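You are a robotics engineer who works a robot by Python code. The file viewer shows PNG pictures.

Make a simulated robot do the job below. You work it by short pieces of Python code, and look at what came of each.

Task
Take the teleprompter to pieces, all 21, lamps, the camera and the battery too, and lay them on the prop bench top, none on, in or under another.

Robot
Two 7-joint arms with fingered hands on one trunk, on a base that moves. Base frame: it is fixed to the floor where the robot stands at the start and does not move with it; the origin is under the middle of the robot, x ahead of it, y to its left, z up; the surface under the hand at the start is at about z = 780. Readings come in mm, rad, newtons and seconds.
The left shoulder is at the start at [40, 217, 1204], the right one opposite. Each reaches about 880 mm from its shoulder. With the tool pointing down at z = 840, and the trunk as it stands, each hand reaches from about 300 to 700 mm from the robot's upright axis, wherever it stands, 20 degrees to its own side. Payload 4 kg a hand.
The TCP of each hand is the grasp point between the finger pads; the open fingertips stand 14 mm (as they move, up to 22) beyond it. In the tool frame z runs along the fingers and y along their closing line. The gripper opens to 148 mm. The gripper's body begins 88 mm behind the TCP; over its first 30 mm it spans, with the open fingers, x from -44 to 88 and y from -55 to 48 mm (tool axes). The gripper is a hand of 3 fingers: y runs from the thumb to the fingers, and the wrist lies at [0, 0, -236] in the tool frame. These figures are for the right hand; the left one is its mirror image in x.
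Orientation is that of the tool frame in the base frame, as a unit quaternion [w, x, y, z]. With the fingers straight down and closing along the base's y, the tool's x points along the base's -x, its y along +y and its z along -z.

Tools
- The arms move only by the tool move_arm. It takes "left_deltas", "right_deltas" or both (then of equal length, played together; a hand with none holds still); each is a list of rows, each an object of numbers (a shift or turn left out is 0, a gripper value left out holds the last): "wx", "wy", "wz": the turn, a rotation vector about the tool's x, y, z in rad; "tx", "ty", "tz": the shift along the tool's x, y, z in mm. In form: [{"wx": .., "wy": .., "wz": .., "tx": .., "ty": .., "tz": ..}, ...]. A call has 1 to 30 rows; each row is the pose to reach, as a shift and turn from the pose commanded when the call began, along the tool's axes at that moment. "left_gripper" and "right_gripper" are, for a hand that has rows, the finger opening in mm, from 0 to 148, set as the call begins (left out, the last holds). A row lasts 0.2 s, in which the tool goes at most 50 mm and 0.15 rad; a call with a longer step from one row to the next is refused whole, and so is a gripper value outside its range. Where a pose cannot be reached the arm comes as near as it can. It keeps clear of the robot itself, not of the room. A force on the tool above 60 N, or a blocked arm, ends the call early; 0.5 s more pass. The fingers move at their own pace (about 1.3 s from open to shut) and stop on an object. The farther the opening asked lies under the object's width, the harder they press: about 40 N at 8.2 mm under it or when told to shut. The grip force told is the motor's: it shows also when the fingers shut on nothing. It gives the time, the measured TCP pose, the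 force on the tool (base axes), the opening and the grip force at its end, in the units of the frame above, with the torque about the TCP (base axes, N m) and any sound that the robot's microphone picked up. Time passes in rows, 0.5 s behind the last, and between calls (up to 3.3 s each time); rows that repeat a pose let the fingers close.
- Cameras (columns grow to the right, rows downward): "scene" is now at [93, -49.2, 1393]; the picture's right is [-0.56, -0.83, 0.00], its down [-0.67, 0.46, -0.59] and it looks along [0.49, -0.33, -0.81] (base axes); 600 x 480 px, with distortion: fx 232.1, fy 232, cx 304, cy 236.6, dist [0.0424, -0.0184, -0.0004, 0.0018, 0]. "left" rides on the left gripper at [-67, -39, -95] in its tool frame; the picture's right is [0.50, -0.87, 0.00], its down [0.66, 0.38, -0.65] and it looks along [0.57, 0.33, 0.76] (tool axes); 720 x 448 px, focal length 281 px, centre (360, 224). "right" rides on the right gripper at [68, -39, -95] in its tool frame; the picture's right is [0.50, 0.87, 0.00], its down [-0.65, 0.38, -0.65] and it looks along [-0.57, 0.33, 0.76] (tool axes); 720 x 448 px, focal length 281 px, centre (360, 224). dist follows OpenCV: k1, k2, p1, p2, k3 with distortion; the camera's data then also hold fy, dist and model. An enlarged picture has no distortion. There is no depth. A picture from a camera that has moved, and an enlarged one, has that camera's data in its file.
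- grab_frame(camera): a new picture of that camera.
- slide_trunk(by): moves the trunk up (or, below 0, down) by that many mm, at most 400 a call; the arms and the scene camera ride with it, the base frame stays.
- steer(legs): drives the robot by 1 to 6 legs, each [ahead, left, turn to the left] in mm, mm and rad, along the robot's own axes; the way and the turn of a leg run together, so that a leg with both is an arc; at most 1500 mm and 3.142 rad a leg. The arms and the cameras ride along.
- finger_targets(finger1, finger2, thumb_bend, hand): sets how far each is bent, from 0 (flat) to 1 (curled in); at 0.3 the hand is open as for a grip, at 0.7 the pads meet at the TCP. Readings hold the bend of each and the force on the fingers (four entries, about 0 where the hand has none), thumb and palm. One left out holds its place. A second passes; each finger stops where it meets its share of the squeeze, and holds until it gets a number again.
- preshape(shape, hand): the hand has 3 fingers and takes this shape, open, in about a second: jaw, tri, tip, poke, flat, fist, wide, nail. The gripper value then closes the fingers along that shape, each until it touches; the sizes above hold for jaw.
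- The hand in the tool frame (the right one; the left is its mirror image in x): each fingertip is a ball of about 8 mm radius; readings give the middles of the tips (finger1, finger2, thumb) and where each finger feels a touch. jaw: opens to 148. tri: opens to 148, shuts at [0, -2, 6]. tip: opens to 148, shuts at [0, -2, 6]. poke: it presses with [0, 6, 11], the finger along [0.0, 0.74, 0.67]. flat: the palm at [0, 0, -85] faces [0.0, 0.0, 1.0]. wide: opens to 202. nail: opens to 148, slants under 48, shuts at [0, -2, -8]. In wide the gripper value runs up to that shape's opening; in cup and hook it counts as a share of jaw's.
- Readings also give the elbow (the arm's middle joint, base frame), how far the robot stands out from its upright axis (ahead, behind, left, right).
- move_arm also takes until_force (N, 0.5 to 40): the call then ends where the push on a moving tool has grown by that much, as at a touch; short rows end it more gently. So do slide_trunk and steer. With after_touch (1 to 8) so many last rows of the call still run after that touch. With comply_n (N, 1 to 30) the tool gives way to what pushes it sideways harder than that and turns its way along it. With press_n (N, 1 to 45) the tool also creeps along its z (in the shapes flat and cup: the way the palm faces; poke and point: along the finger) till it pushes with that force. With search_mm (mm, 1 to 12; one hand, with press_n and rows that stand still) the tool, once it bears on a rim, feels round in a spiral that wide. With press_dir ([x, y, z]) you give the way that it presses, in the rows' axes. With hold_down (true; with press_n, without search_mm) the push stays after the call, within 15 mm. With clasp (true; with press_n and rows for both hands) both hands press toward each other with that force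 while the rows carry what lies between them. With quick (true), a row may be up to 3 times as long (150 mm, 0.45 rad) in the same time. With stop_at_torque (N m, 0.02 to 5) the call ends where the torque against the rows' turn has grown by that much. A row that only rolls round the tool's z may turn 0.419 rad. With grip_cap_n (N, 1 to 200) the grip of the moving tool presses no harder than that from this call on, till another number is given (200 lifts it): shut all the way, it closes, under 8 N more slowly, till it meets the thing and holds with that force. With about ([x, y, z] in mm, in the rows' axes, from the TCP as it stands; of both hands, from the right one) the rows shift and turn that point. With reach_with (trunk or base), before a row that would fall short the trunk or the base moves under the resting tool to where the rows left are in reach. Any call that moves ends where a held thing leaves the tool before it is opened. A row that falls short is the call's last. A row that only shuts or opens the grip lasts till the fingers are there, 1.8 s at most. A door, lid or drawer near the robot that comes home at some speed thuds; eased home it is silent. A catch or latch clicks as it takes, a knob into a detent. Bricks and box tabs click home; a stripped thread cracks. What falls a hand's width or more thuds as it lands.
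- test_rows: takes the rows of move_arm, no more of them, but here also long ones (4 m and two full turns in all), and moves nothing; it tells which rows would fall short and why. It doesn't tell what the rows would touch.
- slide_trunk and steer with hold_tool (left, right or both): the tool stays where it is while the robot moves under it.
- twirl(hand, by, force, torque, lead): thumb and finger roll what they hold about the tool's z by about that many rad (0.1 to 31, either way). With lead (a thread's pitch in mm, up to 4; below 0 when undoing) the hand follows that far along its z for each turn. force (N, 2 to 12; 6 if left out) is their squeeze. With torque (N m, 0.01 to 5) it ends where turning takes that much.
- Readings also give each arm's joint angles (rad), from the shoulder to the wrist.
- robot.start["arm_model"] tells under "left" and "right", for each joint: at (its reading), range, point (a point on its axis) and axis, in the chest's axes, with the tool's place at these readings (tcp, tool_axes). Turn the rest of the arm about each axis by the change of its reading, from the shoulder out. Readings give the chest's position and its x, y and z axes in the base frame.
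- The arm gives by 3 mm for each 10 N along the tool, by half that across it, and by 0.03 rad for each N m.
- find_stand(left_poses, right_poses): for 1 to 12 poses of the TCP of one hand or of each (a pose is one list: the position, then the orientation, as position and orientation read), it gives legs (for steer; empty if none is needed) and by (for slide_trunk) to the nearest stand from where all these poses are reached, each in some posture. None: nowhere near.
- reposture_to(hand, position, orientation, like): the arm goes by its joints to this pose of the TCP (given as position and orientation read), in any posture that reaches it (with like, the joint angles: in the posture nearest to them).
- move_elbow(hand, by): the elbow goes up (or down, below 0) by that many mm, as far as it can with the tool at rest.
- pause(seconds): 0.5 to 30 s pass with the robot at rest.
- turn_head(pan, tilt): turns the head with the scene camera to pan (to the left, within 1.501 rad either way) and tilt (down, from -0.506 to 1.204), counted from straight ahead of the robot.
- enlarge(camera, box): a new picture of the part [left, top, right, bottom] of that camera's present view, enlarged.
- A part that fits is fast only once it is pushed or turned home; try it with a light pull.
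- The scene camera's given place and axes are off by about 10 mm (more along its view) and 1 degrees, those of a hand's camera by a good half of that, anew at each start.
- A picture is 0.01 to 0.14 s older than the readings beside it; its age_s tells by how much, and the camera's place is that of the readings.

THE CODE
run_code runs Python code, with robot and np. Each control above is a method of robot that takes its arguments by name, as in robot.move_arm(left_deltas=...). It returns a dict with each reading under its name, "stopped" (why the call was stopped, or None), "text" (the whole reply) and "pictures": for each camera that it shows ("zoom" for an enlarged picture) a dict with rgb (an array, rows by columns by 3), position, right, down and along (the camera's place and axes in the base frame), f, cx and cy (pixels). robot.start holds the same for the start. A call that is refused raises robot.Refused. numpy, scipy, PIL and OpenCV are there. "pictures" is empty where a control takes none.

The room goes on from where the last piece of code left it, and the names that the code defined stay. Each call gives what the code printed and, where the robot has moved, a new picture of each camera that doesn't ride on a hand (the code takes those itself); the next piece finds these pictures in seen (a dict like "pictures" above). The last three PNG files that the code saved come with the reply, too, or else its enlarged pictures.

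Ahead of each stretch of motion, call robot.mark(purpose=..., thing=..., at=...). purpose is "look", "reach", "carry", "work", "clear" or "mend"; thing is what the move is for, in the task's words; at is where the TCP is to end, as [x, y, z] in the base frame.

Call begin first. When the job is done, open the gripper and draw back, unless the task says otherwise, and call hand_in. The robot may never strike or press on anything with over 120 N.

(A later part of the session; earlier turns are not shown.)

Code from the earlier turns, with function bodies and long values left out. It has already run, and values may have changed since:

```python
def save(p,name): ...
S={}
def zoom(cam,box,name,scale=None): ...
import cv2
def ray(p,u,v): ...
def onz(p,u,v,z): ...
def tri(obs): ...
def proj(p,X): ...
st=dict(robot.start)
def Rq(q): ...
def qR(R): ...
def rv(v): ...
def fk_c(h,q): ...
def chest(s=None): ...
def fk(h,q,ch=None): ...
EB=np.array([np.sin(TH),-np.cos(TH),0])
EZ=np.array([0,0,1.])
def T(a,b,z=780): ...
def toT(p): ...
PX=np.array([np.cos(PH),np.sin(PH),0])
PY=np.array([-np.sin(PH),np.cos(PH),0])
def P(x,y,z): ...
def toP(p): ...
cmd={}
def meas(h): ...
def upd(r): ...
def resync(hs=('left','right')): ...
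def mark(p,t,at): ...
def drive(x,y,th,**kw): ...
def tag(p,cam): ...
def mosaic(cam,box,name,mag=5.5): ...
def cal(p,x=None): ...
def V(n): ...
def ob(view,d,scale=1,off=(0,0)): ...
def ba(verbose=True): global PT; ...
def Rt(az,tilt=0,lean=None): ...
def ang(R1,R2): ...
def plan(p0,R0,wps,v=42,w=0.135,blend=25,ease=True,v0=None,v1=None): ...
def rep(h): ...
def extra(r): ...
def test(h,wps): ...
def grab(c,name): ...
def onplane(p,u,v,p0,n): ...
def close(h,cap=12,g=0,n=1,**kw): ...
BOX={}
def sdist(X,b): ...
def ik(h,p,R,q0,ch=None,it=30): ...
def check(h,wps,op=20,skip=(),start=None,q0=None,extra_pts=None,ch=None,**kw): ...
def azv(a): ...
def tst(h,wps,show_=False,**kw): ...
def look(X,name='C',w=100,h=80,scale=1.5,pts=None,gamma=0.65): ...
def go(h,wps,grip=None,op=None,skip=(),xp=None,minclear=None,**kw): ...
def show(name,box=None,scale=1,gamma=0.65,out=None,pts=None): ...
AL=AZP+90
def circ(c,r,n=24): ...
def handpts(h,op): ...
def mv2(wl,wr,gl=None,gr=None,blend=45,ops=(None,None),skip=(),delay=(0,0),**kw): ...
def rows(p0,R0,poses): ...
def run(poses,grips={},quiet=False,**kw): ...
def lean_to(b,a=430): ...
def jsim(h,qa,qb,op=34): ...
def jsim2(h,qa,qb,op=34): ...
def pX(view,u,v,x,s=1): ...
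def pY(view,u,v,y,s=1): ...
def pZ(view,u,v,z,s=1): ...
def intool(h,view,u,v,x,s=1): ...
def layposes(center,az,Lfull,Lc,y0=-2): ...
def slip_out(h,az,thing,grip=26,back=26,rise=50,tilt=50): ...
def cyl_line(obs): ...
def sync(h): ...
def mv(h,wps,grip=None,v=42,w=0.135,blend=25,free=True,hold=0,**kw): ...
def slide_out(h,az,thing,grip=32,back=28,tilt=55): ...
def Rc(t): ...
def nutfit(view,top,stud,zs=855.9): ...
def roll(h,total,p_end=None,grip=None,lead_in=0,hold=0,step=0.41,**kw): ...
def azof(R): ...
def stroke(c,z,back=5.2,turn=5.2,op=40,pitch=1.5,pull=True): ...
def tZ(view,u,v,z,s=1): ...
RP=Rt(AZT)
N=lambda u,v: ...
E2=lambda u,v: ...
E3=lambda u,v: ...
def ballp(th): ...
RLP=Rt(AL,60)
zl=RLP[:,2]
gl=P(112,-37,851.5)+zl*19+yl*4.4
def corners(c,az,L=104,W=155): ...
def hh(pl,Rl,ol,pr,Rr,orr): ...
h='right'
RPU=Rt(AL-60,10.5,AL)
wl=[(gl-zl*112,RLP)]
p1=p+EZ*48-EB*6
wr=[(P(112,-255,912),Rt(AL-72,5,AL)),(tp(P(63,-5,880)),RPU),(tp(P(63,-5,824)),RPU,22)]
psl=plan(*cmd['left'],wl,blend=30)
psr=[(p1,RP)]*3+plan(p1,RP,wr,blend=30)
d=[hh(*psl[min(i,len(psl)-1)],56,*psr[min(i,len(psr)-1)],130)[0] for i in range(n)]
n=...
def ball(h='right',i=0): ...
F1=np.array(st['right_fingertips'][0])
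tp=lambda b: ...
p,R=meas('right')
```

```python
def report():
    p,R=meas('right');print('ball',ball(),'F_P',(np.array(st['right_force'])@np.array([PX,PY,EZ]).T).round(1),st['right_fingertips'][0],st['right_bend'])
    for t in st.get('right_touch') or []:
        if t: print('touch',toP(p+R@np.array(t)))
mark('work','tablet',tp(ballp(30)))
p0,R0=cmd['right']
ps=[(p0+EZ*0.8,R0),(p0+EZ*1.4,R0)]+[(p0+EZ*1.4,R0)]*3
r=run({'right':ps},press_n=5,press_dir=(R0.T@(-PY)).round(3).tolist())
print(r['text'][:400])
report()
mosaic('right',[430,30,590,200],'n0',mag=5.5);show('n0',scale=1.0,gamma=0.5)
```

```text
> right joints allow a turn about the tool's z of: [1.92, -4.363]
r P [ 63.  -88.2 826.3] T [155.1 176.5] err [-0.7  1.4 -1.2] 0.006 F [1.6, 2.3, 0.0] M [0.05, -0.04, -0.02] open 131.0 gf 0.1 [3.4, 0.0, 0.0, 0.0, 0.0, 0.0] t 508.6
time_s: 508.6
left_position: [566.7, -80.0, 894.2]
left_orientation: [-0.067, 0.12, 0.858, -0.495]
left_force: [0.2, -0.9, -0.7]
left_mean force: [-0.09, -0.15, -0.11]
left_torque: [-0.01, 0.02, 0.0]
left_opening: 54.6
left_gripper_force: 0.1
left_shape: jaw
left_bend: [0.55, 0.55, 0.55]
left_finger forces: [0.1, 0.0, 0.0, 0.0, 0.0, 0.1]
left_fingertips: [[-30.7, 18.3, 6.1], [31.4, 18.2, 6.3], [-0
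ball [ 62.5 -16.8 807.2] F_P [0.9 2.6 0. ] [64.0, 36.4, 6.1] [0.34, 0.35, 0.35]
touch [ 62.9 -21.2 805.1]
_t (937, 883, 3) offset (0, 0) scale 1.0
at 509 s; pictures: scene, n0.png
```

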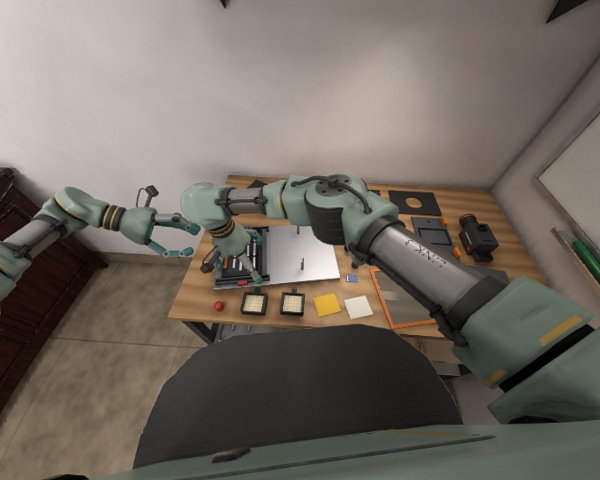

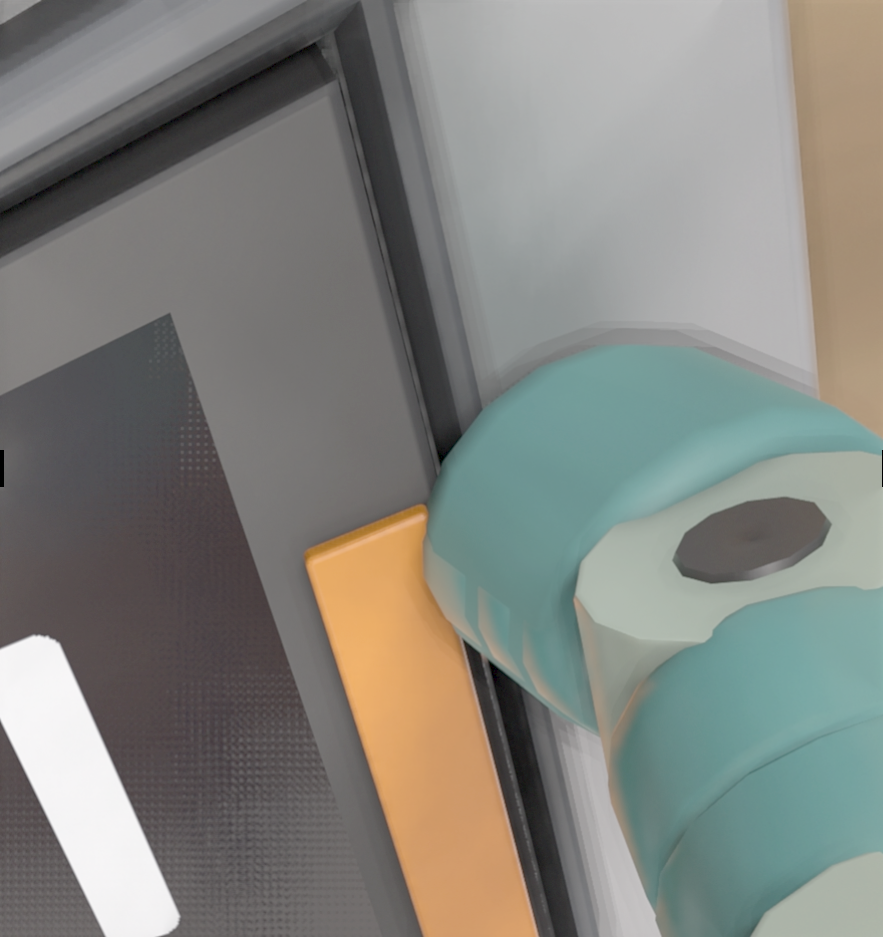

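```python
p0,R0=cmd['right']
ths=[0,0,0,0.6,1.4,2.4,3.6,5,6.5,8]
ps=[(p0+ballp(t)-ballp(0),R0) for t in ths]
r=run({'right':ps},press_n=6,press_dir=(R0.T@(-PY)).round(3).tolist())
report()
grab('left','l6');show('l6',box=[140,0,460,260],scale=3.5,gamma=0.5)
grab('right','r3');show('r3',scale=1.5)
```

```text
> right joints allow a turn about the tool's z of: [1.92, -4.363]
r P [ 64.  -95.9 840.2] T [157.4 184. ] err [-0.6 -5.8 -0.5] 0.003 F [-0.1, 0.7, 0.7] M [0.01, -0.02, -0.04] open 127.4 gf 0.1 [0.0, 0.1, 0.1, 0.1, 0.0, 0.1] t 511.3
ball [ 63.8 -29.4 821. ] F_P [-0.3  0.6  0.7] [59.7, 34.3, 6.9] [0.37, 0.35, 0.36]
touch [ 63.9 -29.  818.8]
_t (910, 1120, 3) offset (140, 0) scale 3.5
_t (672, 1080, 3) offset (0, 0) scale 1.5
at 511 s; pictures: scene, l6.png, r3.png
```

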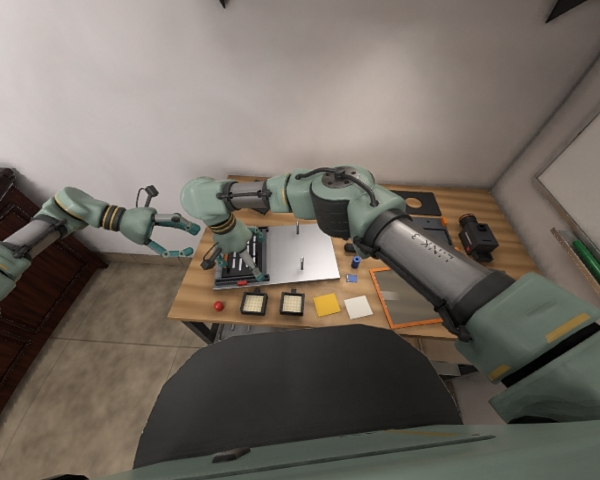

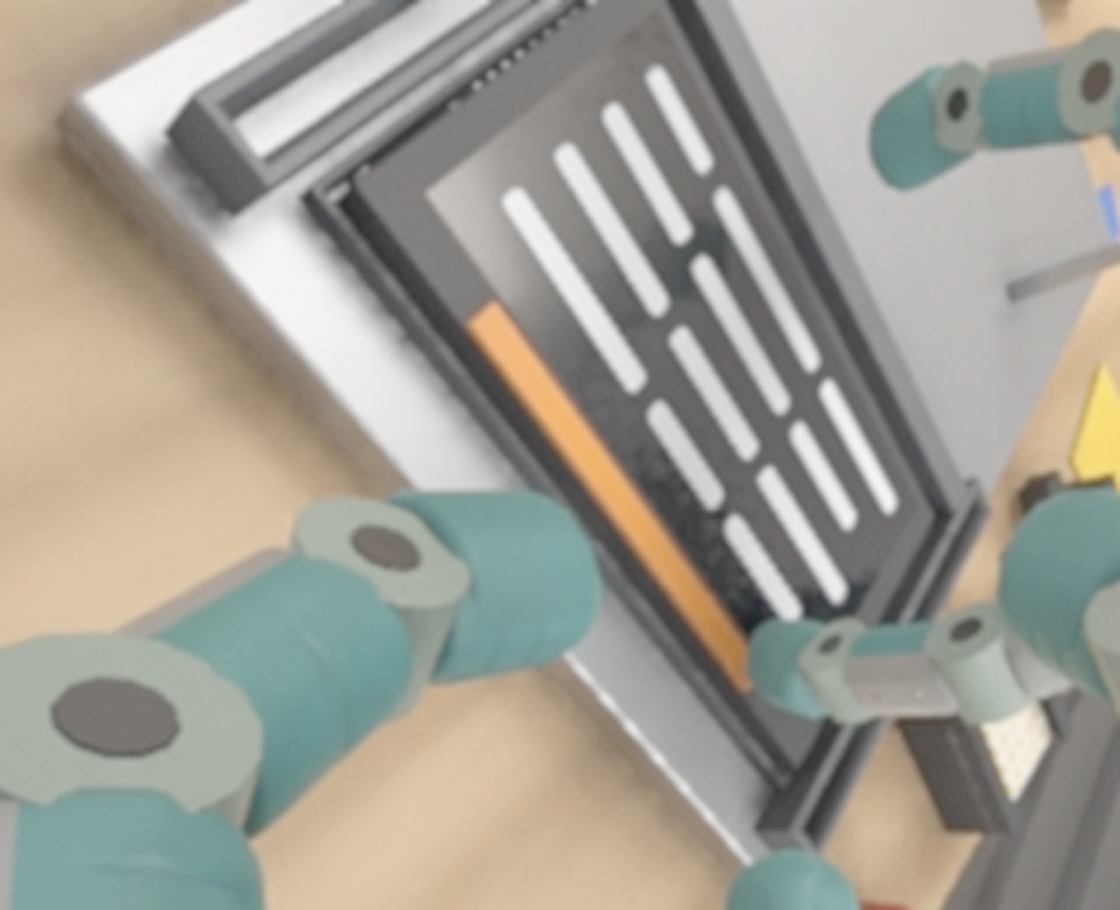

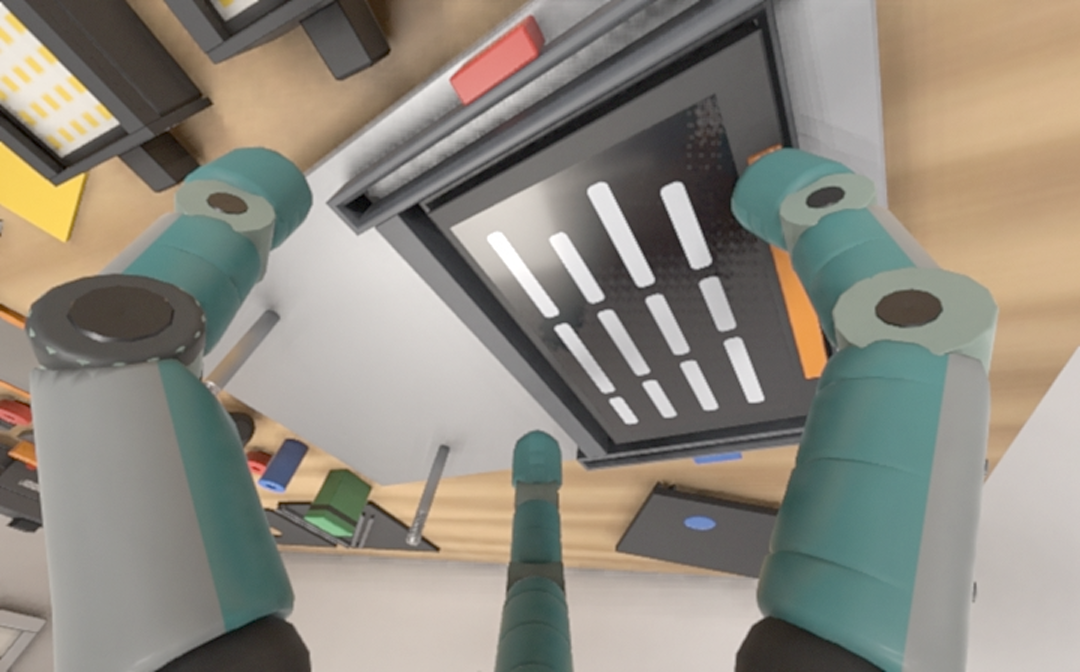

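```python
S['n1old']=S['n1']
mosaic('left',[290,130,410,250],'n1',mag=5.5)
A=cv2.cvtColor(S['n1old']['rgb'],cv2.COLOR_RGB2GRAY).astype(np.float32);B=cv2.cvtColor(S['n1']['rgb'],cv2.COLOR_RGB2GRAY).astype(np.float32)
print(A.shape,B.shape)
def sh(box):
    l,t,r_,b=[int(x/1.4) for x in box];m=12
    res=cv2.matchTemplate(B[t-m:b+m,l-m:r_+m],A[t:b,l:r_],cv2.TM_CCOEFF_NORMED);_,mx,_,(x,y)=cv2.minMaxLoc(res)
    dx=(res[y,x-1]-res[y,x+1])/(2*(res[y,x-1]-2*res[y,x]+res[y,x+1])) if 0<x<2*m else 0
    dy=(res[y-1,x]-res[y+1,x])/(2*(res[y-1,x]-2*res[y,x]+res[y+1,x])) if 0<y<2*m else 0
    return round(x-m+dx,2),round(y-m+dy,2),round(mx,3)
print('text',sh((440,30,660,230)),'text2',sh((740,30,920,190)),'trough corner',sh((570,800,720,860)),'left finger',sh((100,60,280,300)),'sill',sh((1000,40,1070,140)))
show('n1',scale=1.4,gamma=0.5)
```

```text
(659, 780) (659, 780)
text (np.float32(0.9), np.float32(-0.62), 0.995) text2 (np.float32(1.19), np.float32(-0.34), 0.998) trough corner (np.float32(0.34), np.float32(1.18), 0.994) left finger (np.float32(-0.05), np.float32(0.17), 0.974) sill (np.float32(0.56), np.float32(1.03), 0.986)
_t (923, 1092, 3) offset (0, 0) scale 1.4
at 511 s; pictures: n1.png
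```

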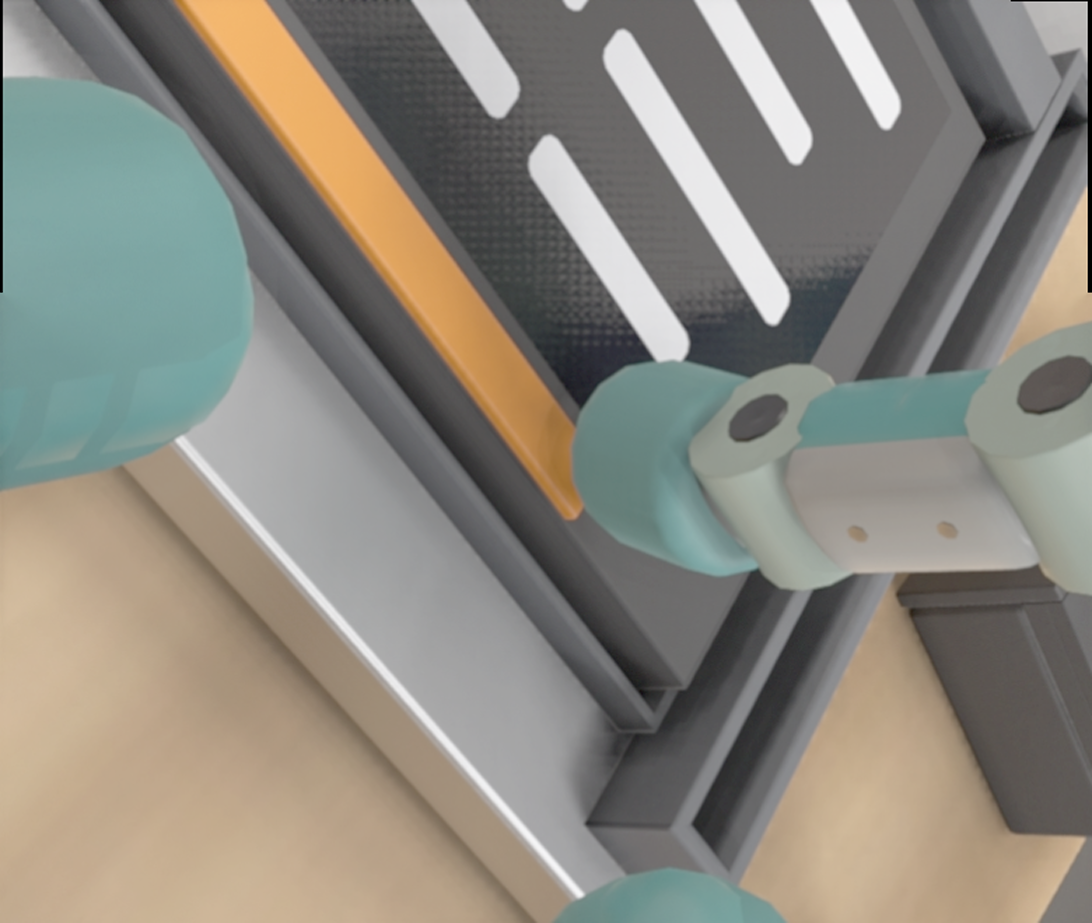

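```python
F1=np.array([59.6,34.4,6.3]);tp=lambda b:b-RPU@F1
mark('mend','tablet',tp(P(66,-14,806.2)))
r=mv('right',[(tp(P(66,-9,820)),RPU,12),(tp(P(66,-8,809)),RPU,8),(tp(P(66,-10.5,806.2)),RPU,3),(tp(P(66,-16,806.0)),RPU,1.8)],blend=3,until_force=3,grip_cap_n=14)
report()
mosaic('right',[430,30,590,200],'n0',mag=5.5);show('n0',scale=1.0,gamma=0.5)
```

```text
> right joints allow a turn about the tool's z of: [1.745, -4.189]
r P [ 67.4 -82.  825.9] T [158.4 169.7] err [1.5 0.1 1.2] 0.003 F [0.5, -0.9, -0.2] M [-0.02, -0.03, -0.01] open 128.2 gf 0.0 [0.0, 0.0, 0.0, 0.0, 0.0, 0.0] t 513.9
ball [ 66.9 -11.7 806.8] F_P [ 0.7 -0.7 -0.2] [63.2, 35.8, 5.8] [0.35, 0.35, 0.36]
touch [ 67.4 -15.1 804.3]
_t (937, 883, 3) offset (0, 0) scale 1.0
at 514 s; pictures: scene, n0.png
```

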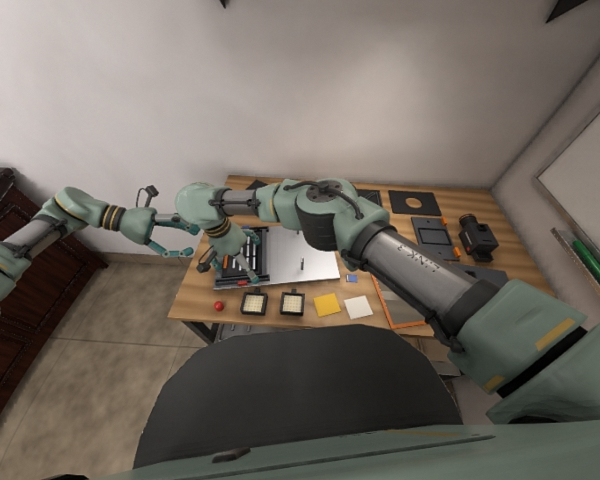

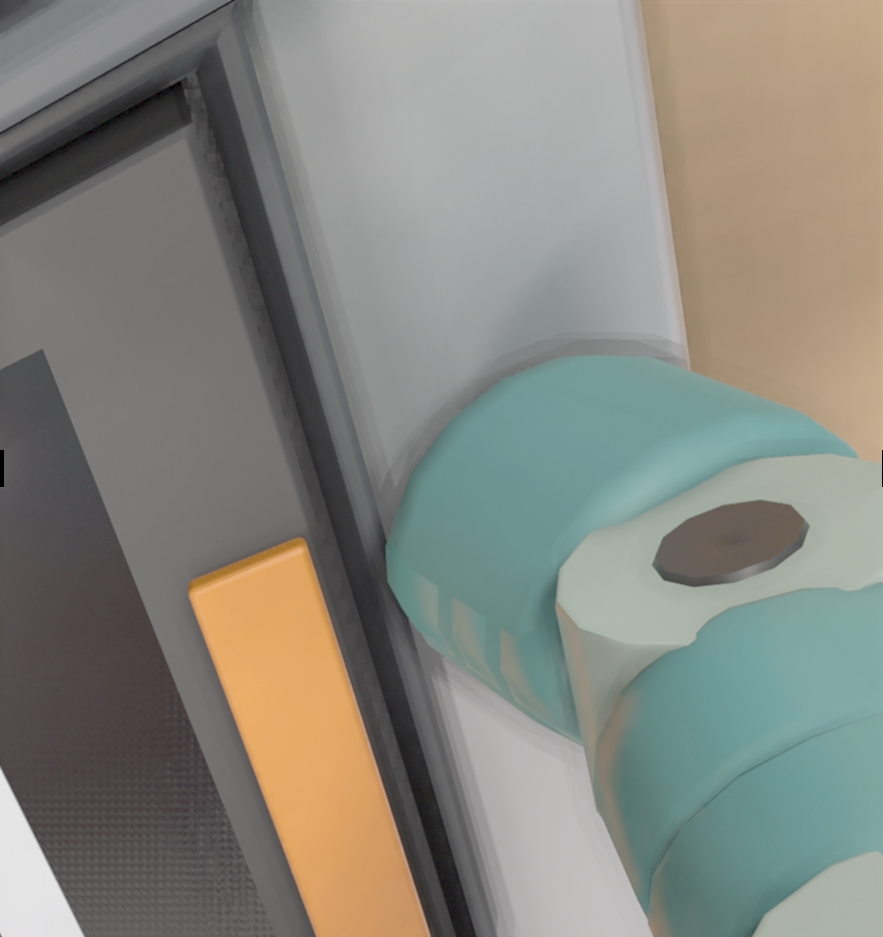

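```python
p,R=meas('right')
r=mv('right',[(p-EZ*1.6-PY*1.5,RPU,3)])
report()
mark('work','tablet',tp(ballp(30)))
r=robot.finger_targets(finger1=0.45,hand='right');upd(r);rep('right');report()
mosaic('right',[430,30,590,200],'n0',mag=5.5);show('n0',scale=1.0,gamma=0.5)
mosaic('left',[290,130,410,250],'n1',mag=5.5)
B=cv2.cvtColor(S['n1']['rgb'],cv2.COLOR_RGB2GRAY).astype(np.float32)
def cmpv():
    print('text',sh((440,30,660,230)),'text2',sh((740,30,920,190)),'trough corner',sh((570,800,720,860)),'sill',sh((1000,40,1070,140)))
cmpv();show('n1',scale=1.2,gamma=0.5)
```

```text
> right joints allow a turn about the tool's z of: [1.745, -4.189]
r P [ 67.2 -81.9 824.1] T [158.2 169.7] err [ 0.2  1.5 -0.2] 0.003 F [0.2, 0.5, -0.8] M [-0.03, -0.01, 0.02] open 128.2 gf 0.1 [0.2, 0.1, 0.1, 0.1, 0.0, 0.0] t 514.6
ball [ 66.7 -11.6 805. ] F_P [ 0.1  0.5 -0.8] [63.2, 35.8, 5.8] [0.35, 0.35, 0.36]
touch [ 67.2 -15.1 802.5]
r P [ 65.4 -80.1 825.3] T [156.2 168.2] err [-1.   3.7  1. ] 0.006 F [1.0, 3.7, 1.7] M [0.19, -0.02, -0.02] open 107.1 gf 1.6 [3.8, 0.0, 0.1, 0.0, 0.0, 0.0] t 515.5
ball [ 66.2 -15.2 805.9] F_P [-0.   3.8  1.7] [57.9, 34.4, 7.6] [0.38, 0.35, 0.35]
touch [ 65.1 -18.3 802.1]
_t (937, 883, 3) offset (0, 0) scale 1.0
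text (np.float32(2.35), np.float32(-4.2), 0.996) text2 (np.float32(2.07), np.float32(-3.09), 0.999) trough corner (np.float32(1.67), np.float32(-2.02), 0.994) sill (np.float32(1.42), np.float32(-1.01), 0.99)
_t (791, 936, 3) offset (0, 0) scale 1.2
at 516 s; pictures: scene, n0.png, n1.png
```

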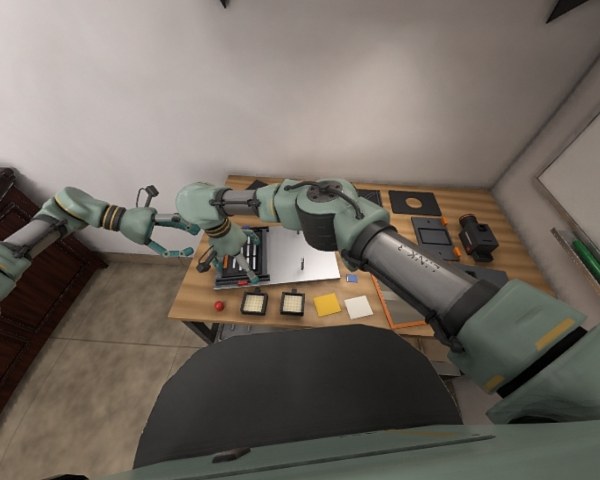

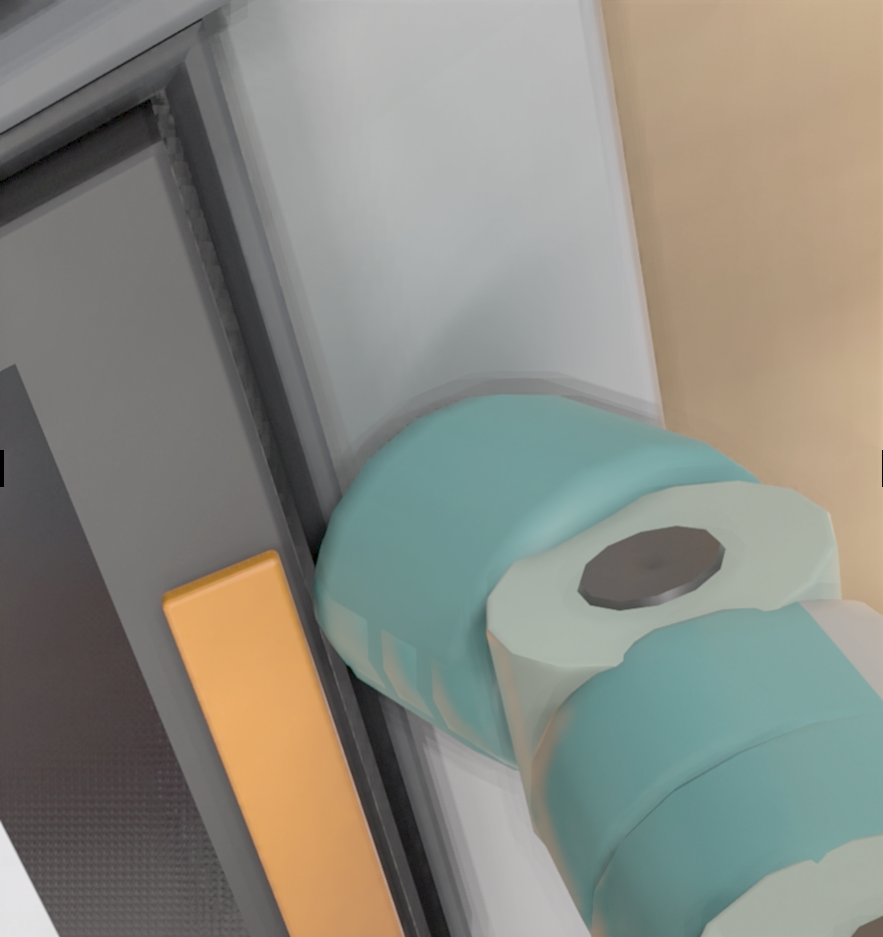

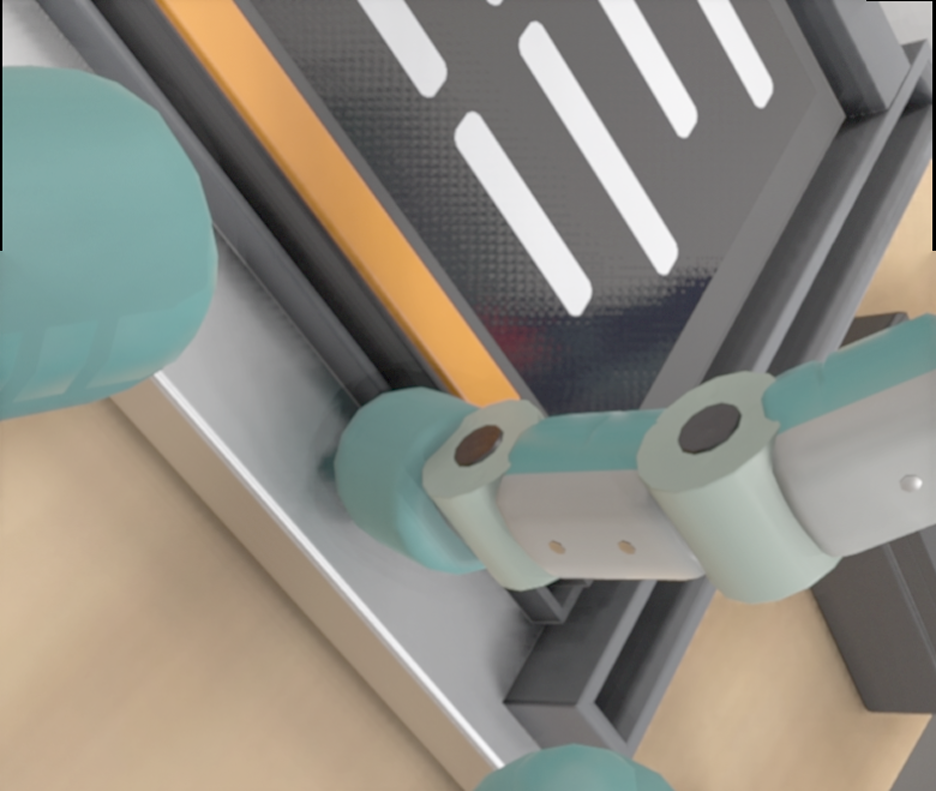

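```python
sync('right');p0,R0=cmd['right']
r=run({'right':[(p0,R0)]*8},press_n=10,press_dir=(R0.T@(-PY)).round(3).tolist(),grip_cap_n=28)
report();print(st.get('right_mean force'))
mosaic('right',[430,30,590,200],'n0',mag=5.5);show('n0',scale=1.0,gamma=0.5)
mosaic('left',[290,130,410,250],'n1',mag=5.5)
B=cv2.cvtColor(S['n1']['rgb'],cv2.COLOR_RGB2GRAY).astype(np.float32)
cmpv();show('n1',scale=1.2,gamma=0.5);print(st['left_position'],st['left_orientation'])
```

```text
> right joints allow a turn about the tool's z of: [1.92, -4.189]
r P [ 66.2 -84.9 824.7] T [157.7 172.8] err [-0.6 -4.8 -0.6] 0.011 F [1.6, 5.5, 3.5] M [0.32, -0.11, 0.01] open 109.4 gf 4.0 [7.7, 0.0, 0.1, 0.1, 0.0, 0.0] t 517.5
ball [ 65.8 -16.8 806.4] F_P [0.1 5.7 3.5] [61.0, 34.8, 6.3] [0.36, 0.35, 0.35]
touch [ 66.9 -20.1 804. ]
[1.58, 4.81, 3.3]
_t (937, 883, 3) offset (0, 0) scale 1.0
text (np.float32(2.02), np.float32(-3.87), 0.997) text2 (np.float32(1.75), np.float32(-2.68), 0.998) trough corner (np.float32(1.16), np.float32(-1.61), 0.992) sill (np.float32(0.85), np.float32(-0.99), 0.989)
_t (791, 936, 3) offset (0, 0) scale 1.2
[564.7, -80.9, 894.3] [-0.066, 0.12, 0.858, -0.494]
at 517 s; pictures: scene, n0.png, n1.png
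```

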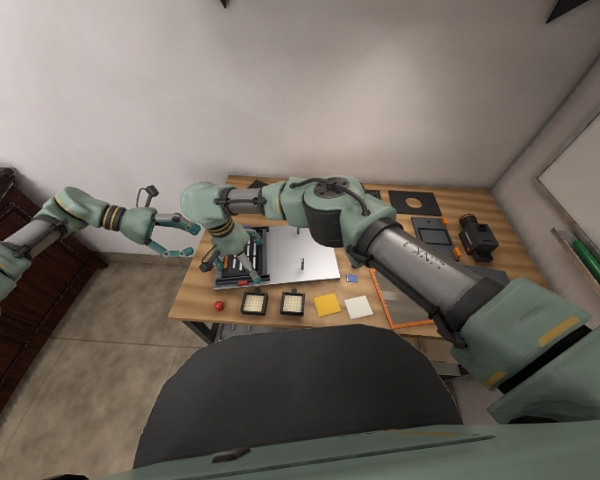

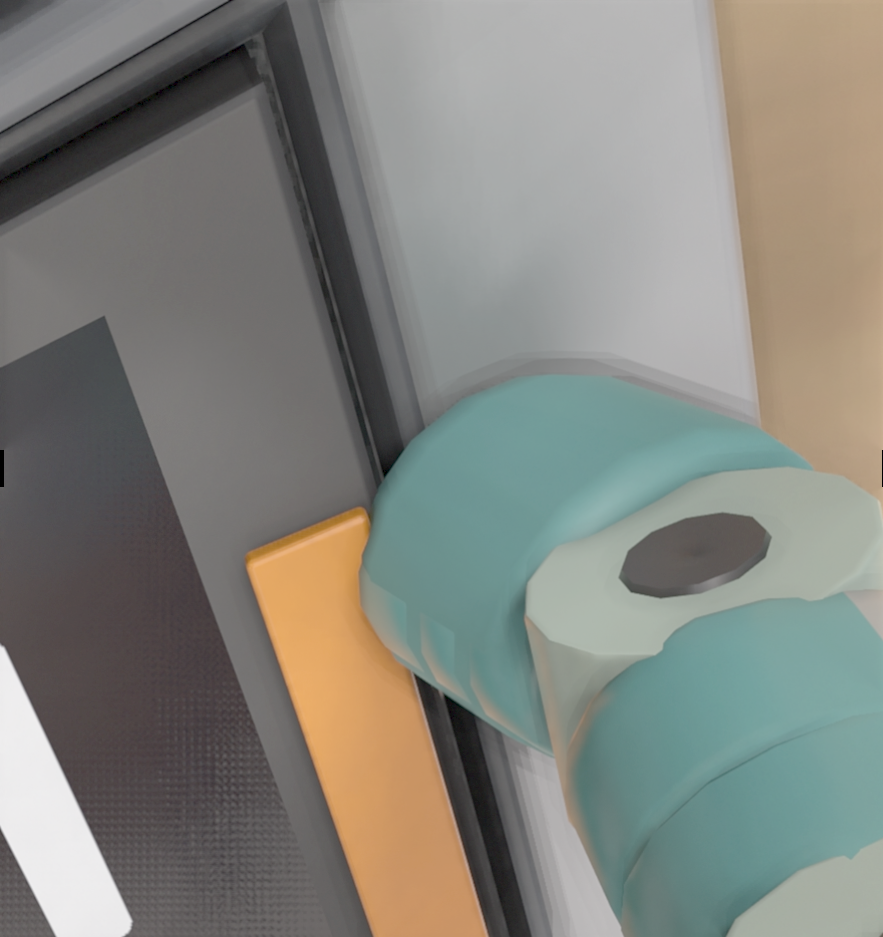

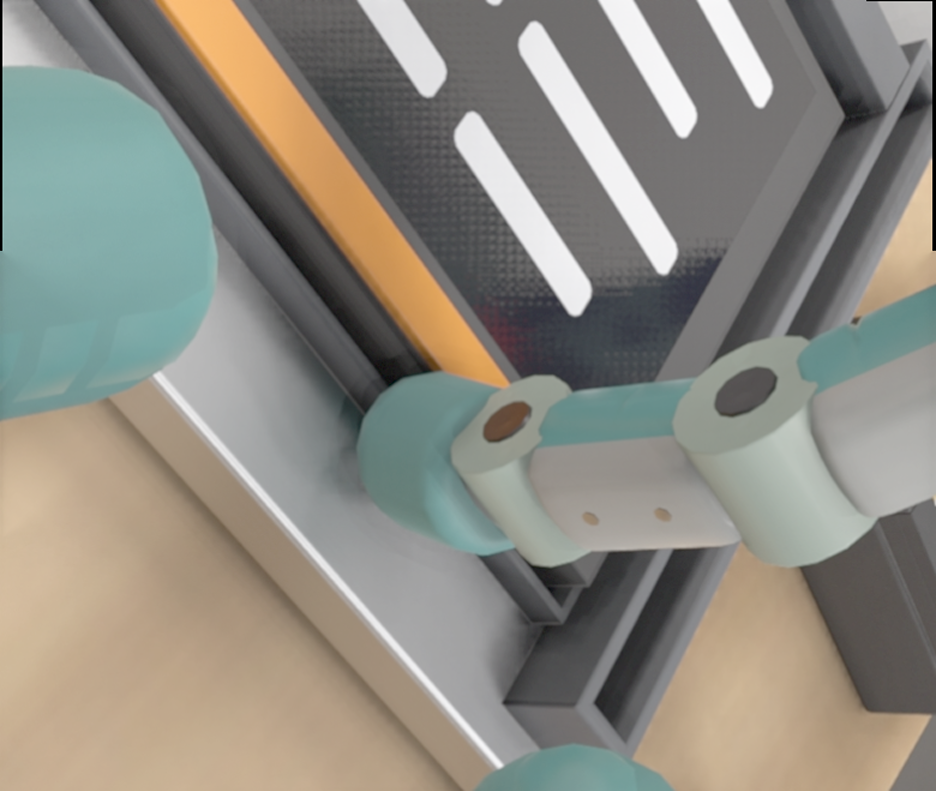

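```python
p0,R0=cmd['right']
ps=[(p0,R0)]*7+[(p0+EZ*z,R0) for z in (0.6,1.2,2,3,4,4)]
r=run({'right':ps},press_n=14,press_dir=(R0.T@(-PY)).round(3).tolist())
report();print(st.get('right_mean force'))
mosaic('right',[430,30,590,200],'n0',mag=5.5);show('n0',scale=1.0,gamma=0.5)
mosaic('left',[290,130,410,250],'n1',mag=5.5)
B=cv2.cvtColor(S['n1']['rgb'],cv2.COLOR_RGB2GRAY).astype(np.float32)
try: cmpv()
except Exception as e: print(e)
show('n1',scale=1.2,gamma=0.5);print(st['left_position'],st['left_orientation'])
```

```text
> right joints allow a turn about the tool's z of: [1.92, -4.363]
r P [ 65.1 -98.1 831.7] T [158.9 185.9] err [ -4.5 -12.4   3. ] 0.010 F [1.8, 5.4, 5.2] M [0.55, -0.17, 0.0] open 112.9 gf 5.2 [10.1, 0.0, 0.0, 0.0, 0.0, 0.0] t 520.5
ball [ 66.  -24.7 814.4] F_P [0.3 5.7 5.2] [64.7, 38.3, 5.2] [0.34, 0.35, 0.35]
touch [ 67.  -24.9 807.3]
[1.58, 4.81, 3.3]
_t (937, 883, 3) offset (0, 0) scale 1.0
text (np.float32(2.08), np.float32(-2.92), 0.996) text2 (np.float32(2.06), np.float32(-2.15), 0.999) trough corner (np.float32(1.32), np.float32(-0.08), 0.993) sill (np.float32(1.02), np.float32(0.17), 0.987)
_t (791, 936, 3) offset (0, 0) scale 1.2
[564.6, -81.3, 894.0] [-0.066, 0.12, 0.858, -0.494]
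at 521 s; pictures: scene, n0.png, n1.png
```

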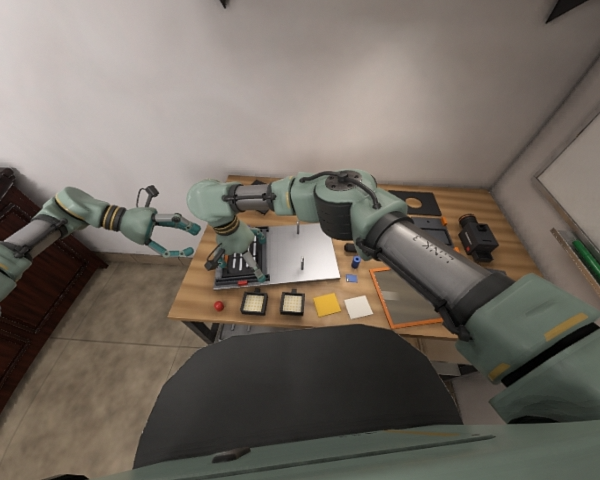

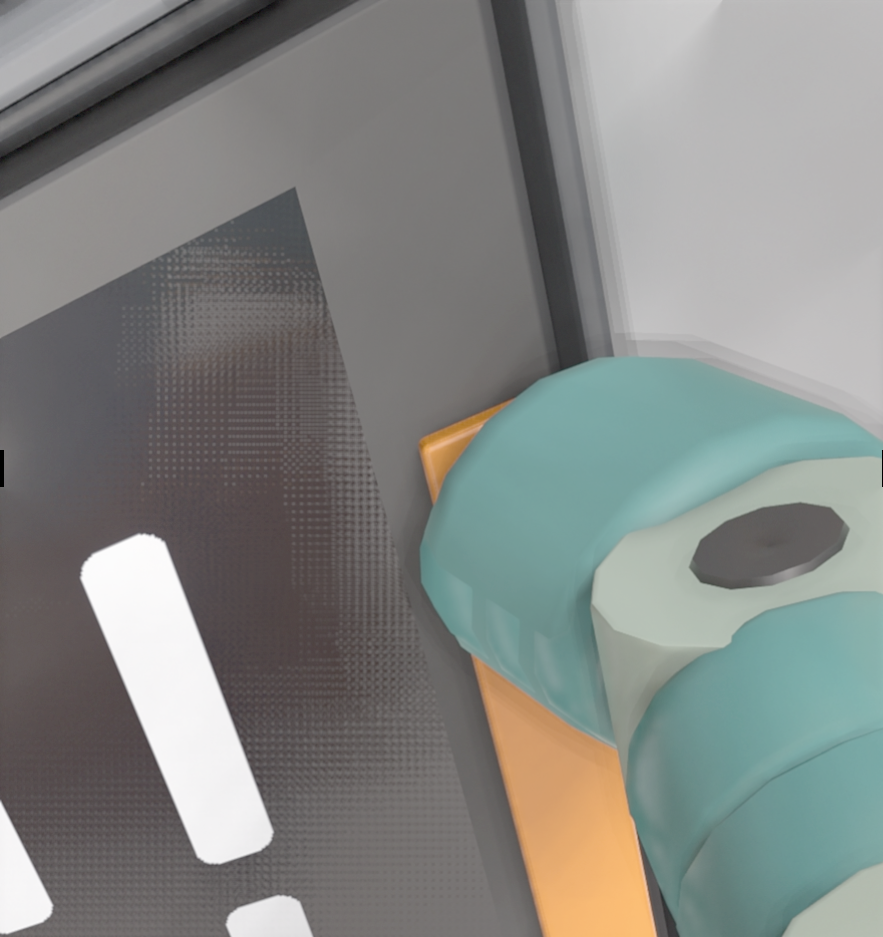

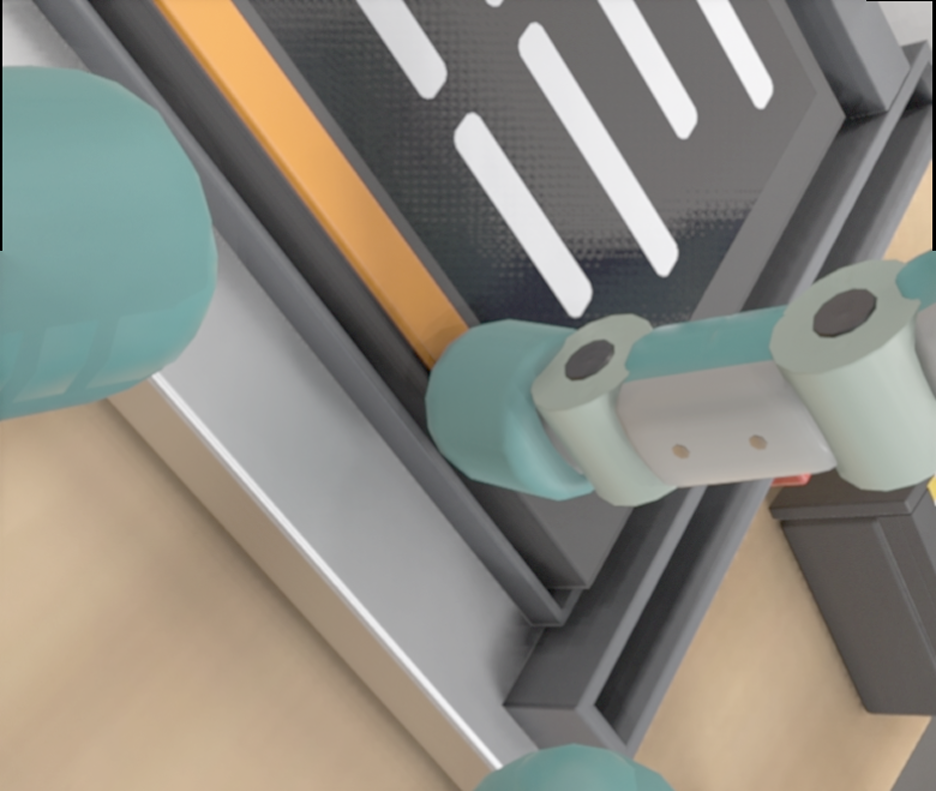

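```python
F1=np.array([63.0,36.2,6.0]);tp=lambda b:b-RPU@F1
mark('mend','tablet',tp(P(68,-12,806)))
p0,R0=cmd['right']
r=run({'right':[(p0+EZ*5+PY*5,R0),(p0+EZ*9+PY*14,R0),(p0+EZ*9+PY*25,R0),(p0+EZ*2+PY*29,R0)]},{'right':130},grip_cap_n=40)
report()
cmd['right']=meas('right')
b=ball();print(b)
if b[1]>-11 :
    r=mv('right',[(tp(P(68,-8,808)),RPU,6),(tp(P(68,-12.5,805.8)),RPU,2.5)],blend=3)
    report()
mosaic('right',[430,30,590,200],'n0',mag=5.5);show('n0',scale=1.0,gamma=0.5)
```

```text
> right joints allow a turn about the tool's z of: [1.745, -4.189]
r P [ 67.6 -73.3 830.1] T [157.2 161.1] err [ 1.3 -4.7 -3.6] 0.022 F [0.3, 0.3, 0.1] M [0.03, -0.02, -0.02] open 129.8 gf 0.0 [0.0, 0.0, 0.0, 0.0, 0.0, 0.1] t 521.8
ball [ 68.4  -2.3 811. ] F_P [0.2 0.4 0.1] [63.1, 37.3, 5.8] [0.35, 0.35, 0.35]
touch [ 69.5  -0.7 804.1]
[ 68.4  -2.3 811. ]
  > right joints allow a turn about the tool's z of: [1.745, -4.189]
r P [ 67.  -83.  823.3] T [158.2 170.8] err [-1.2  0.1 -1.6] 0.003 F [0.0, 0.6, -0.5] M [0.04, 0.01, 0.0] open 129.9 gf 0.0 [0.4, 0.0, 0.1, 0.1, 0.1, 0.0] t 523.3
ball [ 67.5 -11.5 804.4] F_P [-0.2  0.6 -0.5] [63.7, 37.3, 5.4] [0.35, 0.35, 0.35]
touch [ 67.4 -18.4 799.8]
_t (937, 883, 3) offset (0, 0) scale 1.0
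at 523 s; pictures: scene, n0.png
```

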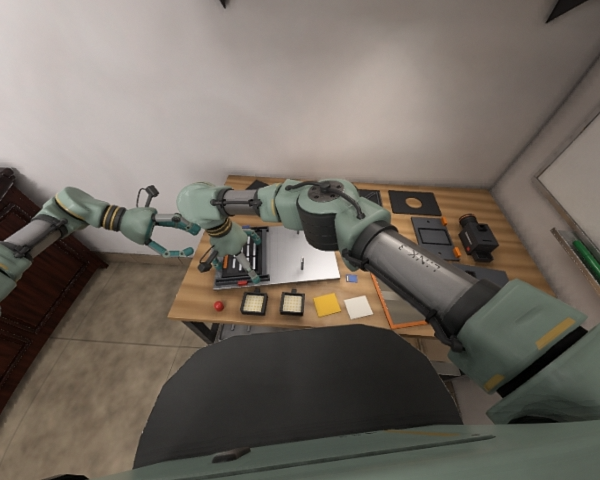

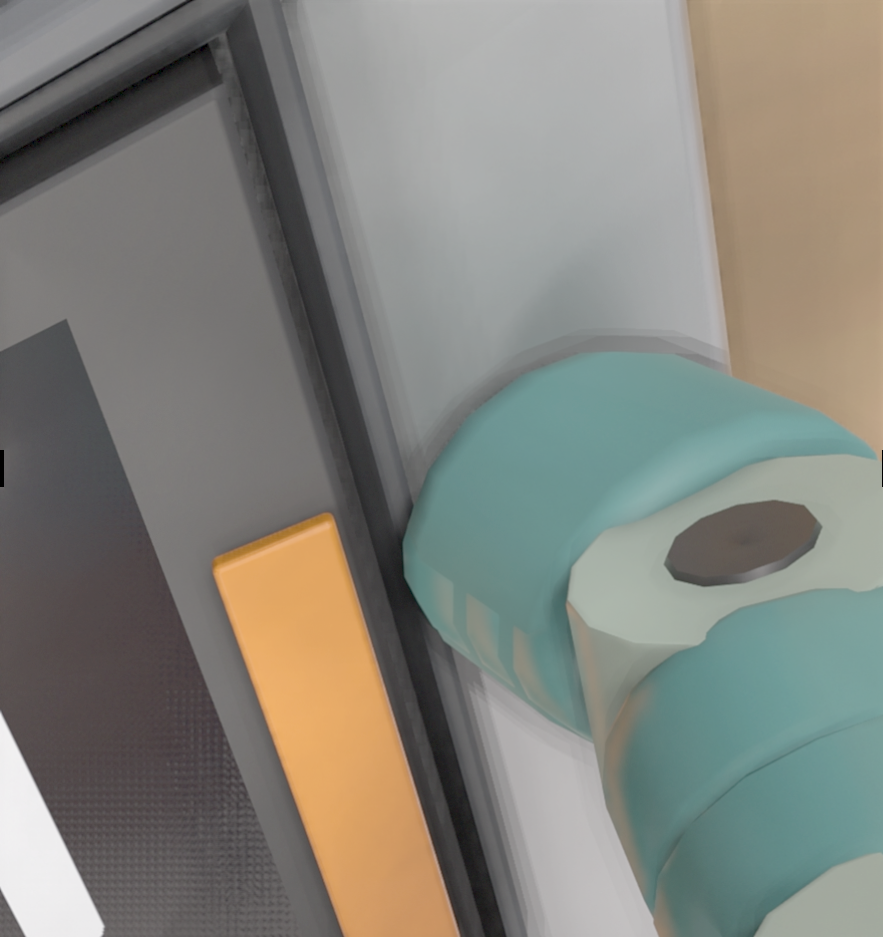

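```python
p0,R0=cmd['right'];p,R=meas('right')
r=mv('right',[(p+EZ*2.2-PY*2.5,RPU,2)])
report()
mark('work','tablet',tp(ballp(30)))
r=robot.finger_targets(finger1=0.52,hand='right');upd(r);rep('right');report()
mosaic('right',[430,30,590,200],'n0',mag=5.5);show('n0',scale=1.0,gamma=0.5)
mosaic('left',[290,130,410,250],'n1',mag=5.5)
B=cv2.cvtColor(S['n1']['rgb'],cv2.COLOR_RGB2GRAY).astype(np.float32)
try: cmpv()
except Exception as e: print(e)
show('n1',scale=1.2,gamma=0.5)
```

```text
> right joints allow a turn about the tool's z of: [1.92, -4.189]
r P [ 66.1 -84.4 825.9] T [157.6 172.3] err [-0.5  1.3  0.4] 0.004 F [-1.1, 1.3, 0.2] M [0.04, -0.02, 0.0] open 129.8 gf 0.0 [0.6, 0.1, 0.0, 0.1, 0.0, 0.1] t 524.2
ball [ 66.4 -12.8 807.2] F_P [-1.4  1.   0.2] [63.7, 37.3, 5.4] [0.34, 0.35, 0.35]
touch [ 66.1 -17.4 801.6]
r P [ 65.9 -82.9 826.3] T [157.1 170.9] err [-0.3  2.8  0.8] 0.004 F [1.4, 6.1, -0.9] M [0.08, -0.07, -0.01] open 106.9 gf 2.9 [5.8, 0.0, 0.1, 0.0, 0.0, 0.0] t 525.0
ball [ 66.8 -17.5 808. ] F_P [-0.3  6.3 -0.9] [58.1, 34.7, 6.2] [0.38, 0.35, 0.35]
touch [ 67.1 -22.8 806.1]
_t (937, 883, 3) offset (0, 0) scale 1.0
text (np.float32(5.11), np.float32(-0.07), 0.998) text2 (np.float32(4.2), np.float32(-0.19), 0.999) trough corner (np.float32(3.59), np.float32(2.3), 0.992) sill (np.float32(3.03), np.float32(1.88), 0.993)
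_t (791, 936, 3) offset (0, 0) scale 1.2
at 525 s; pictures: scene, n0.png, n1.png
```

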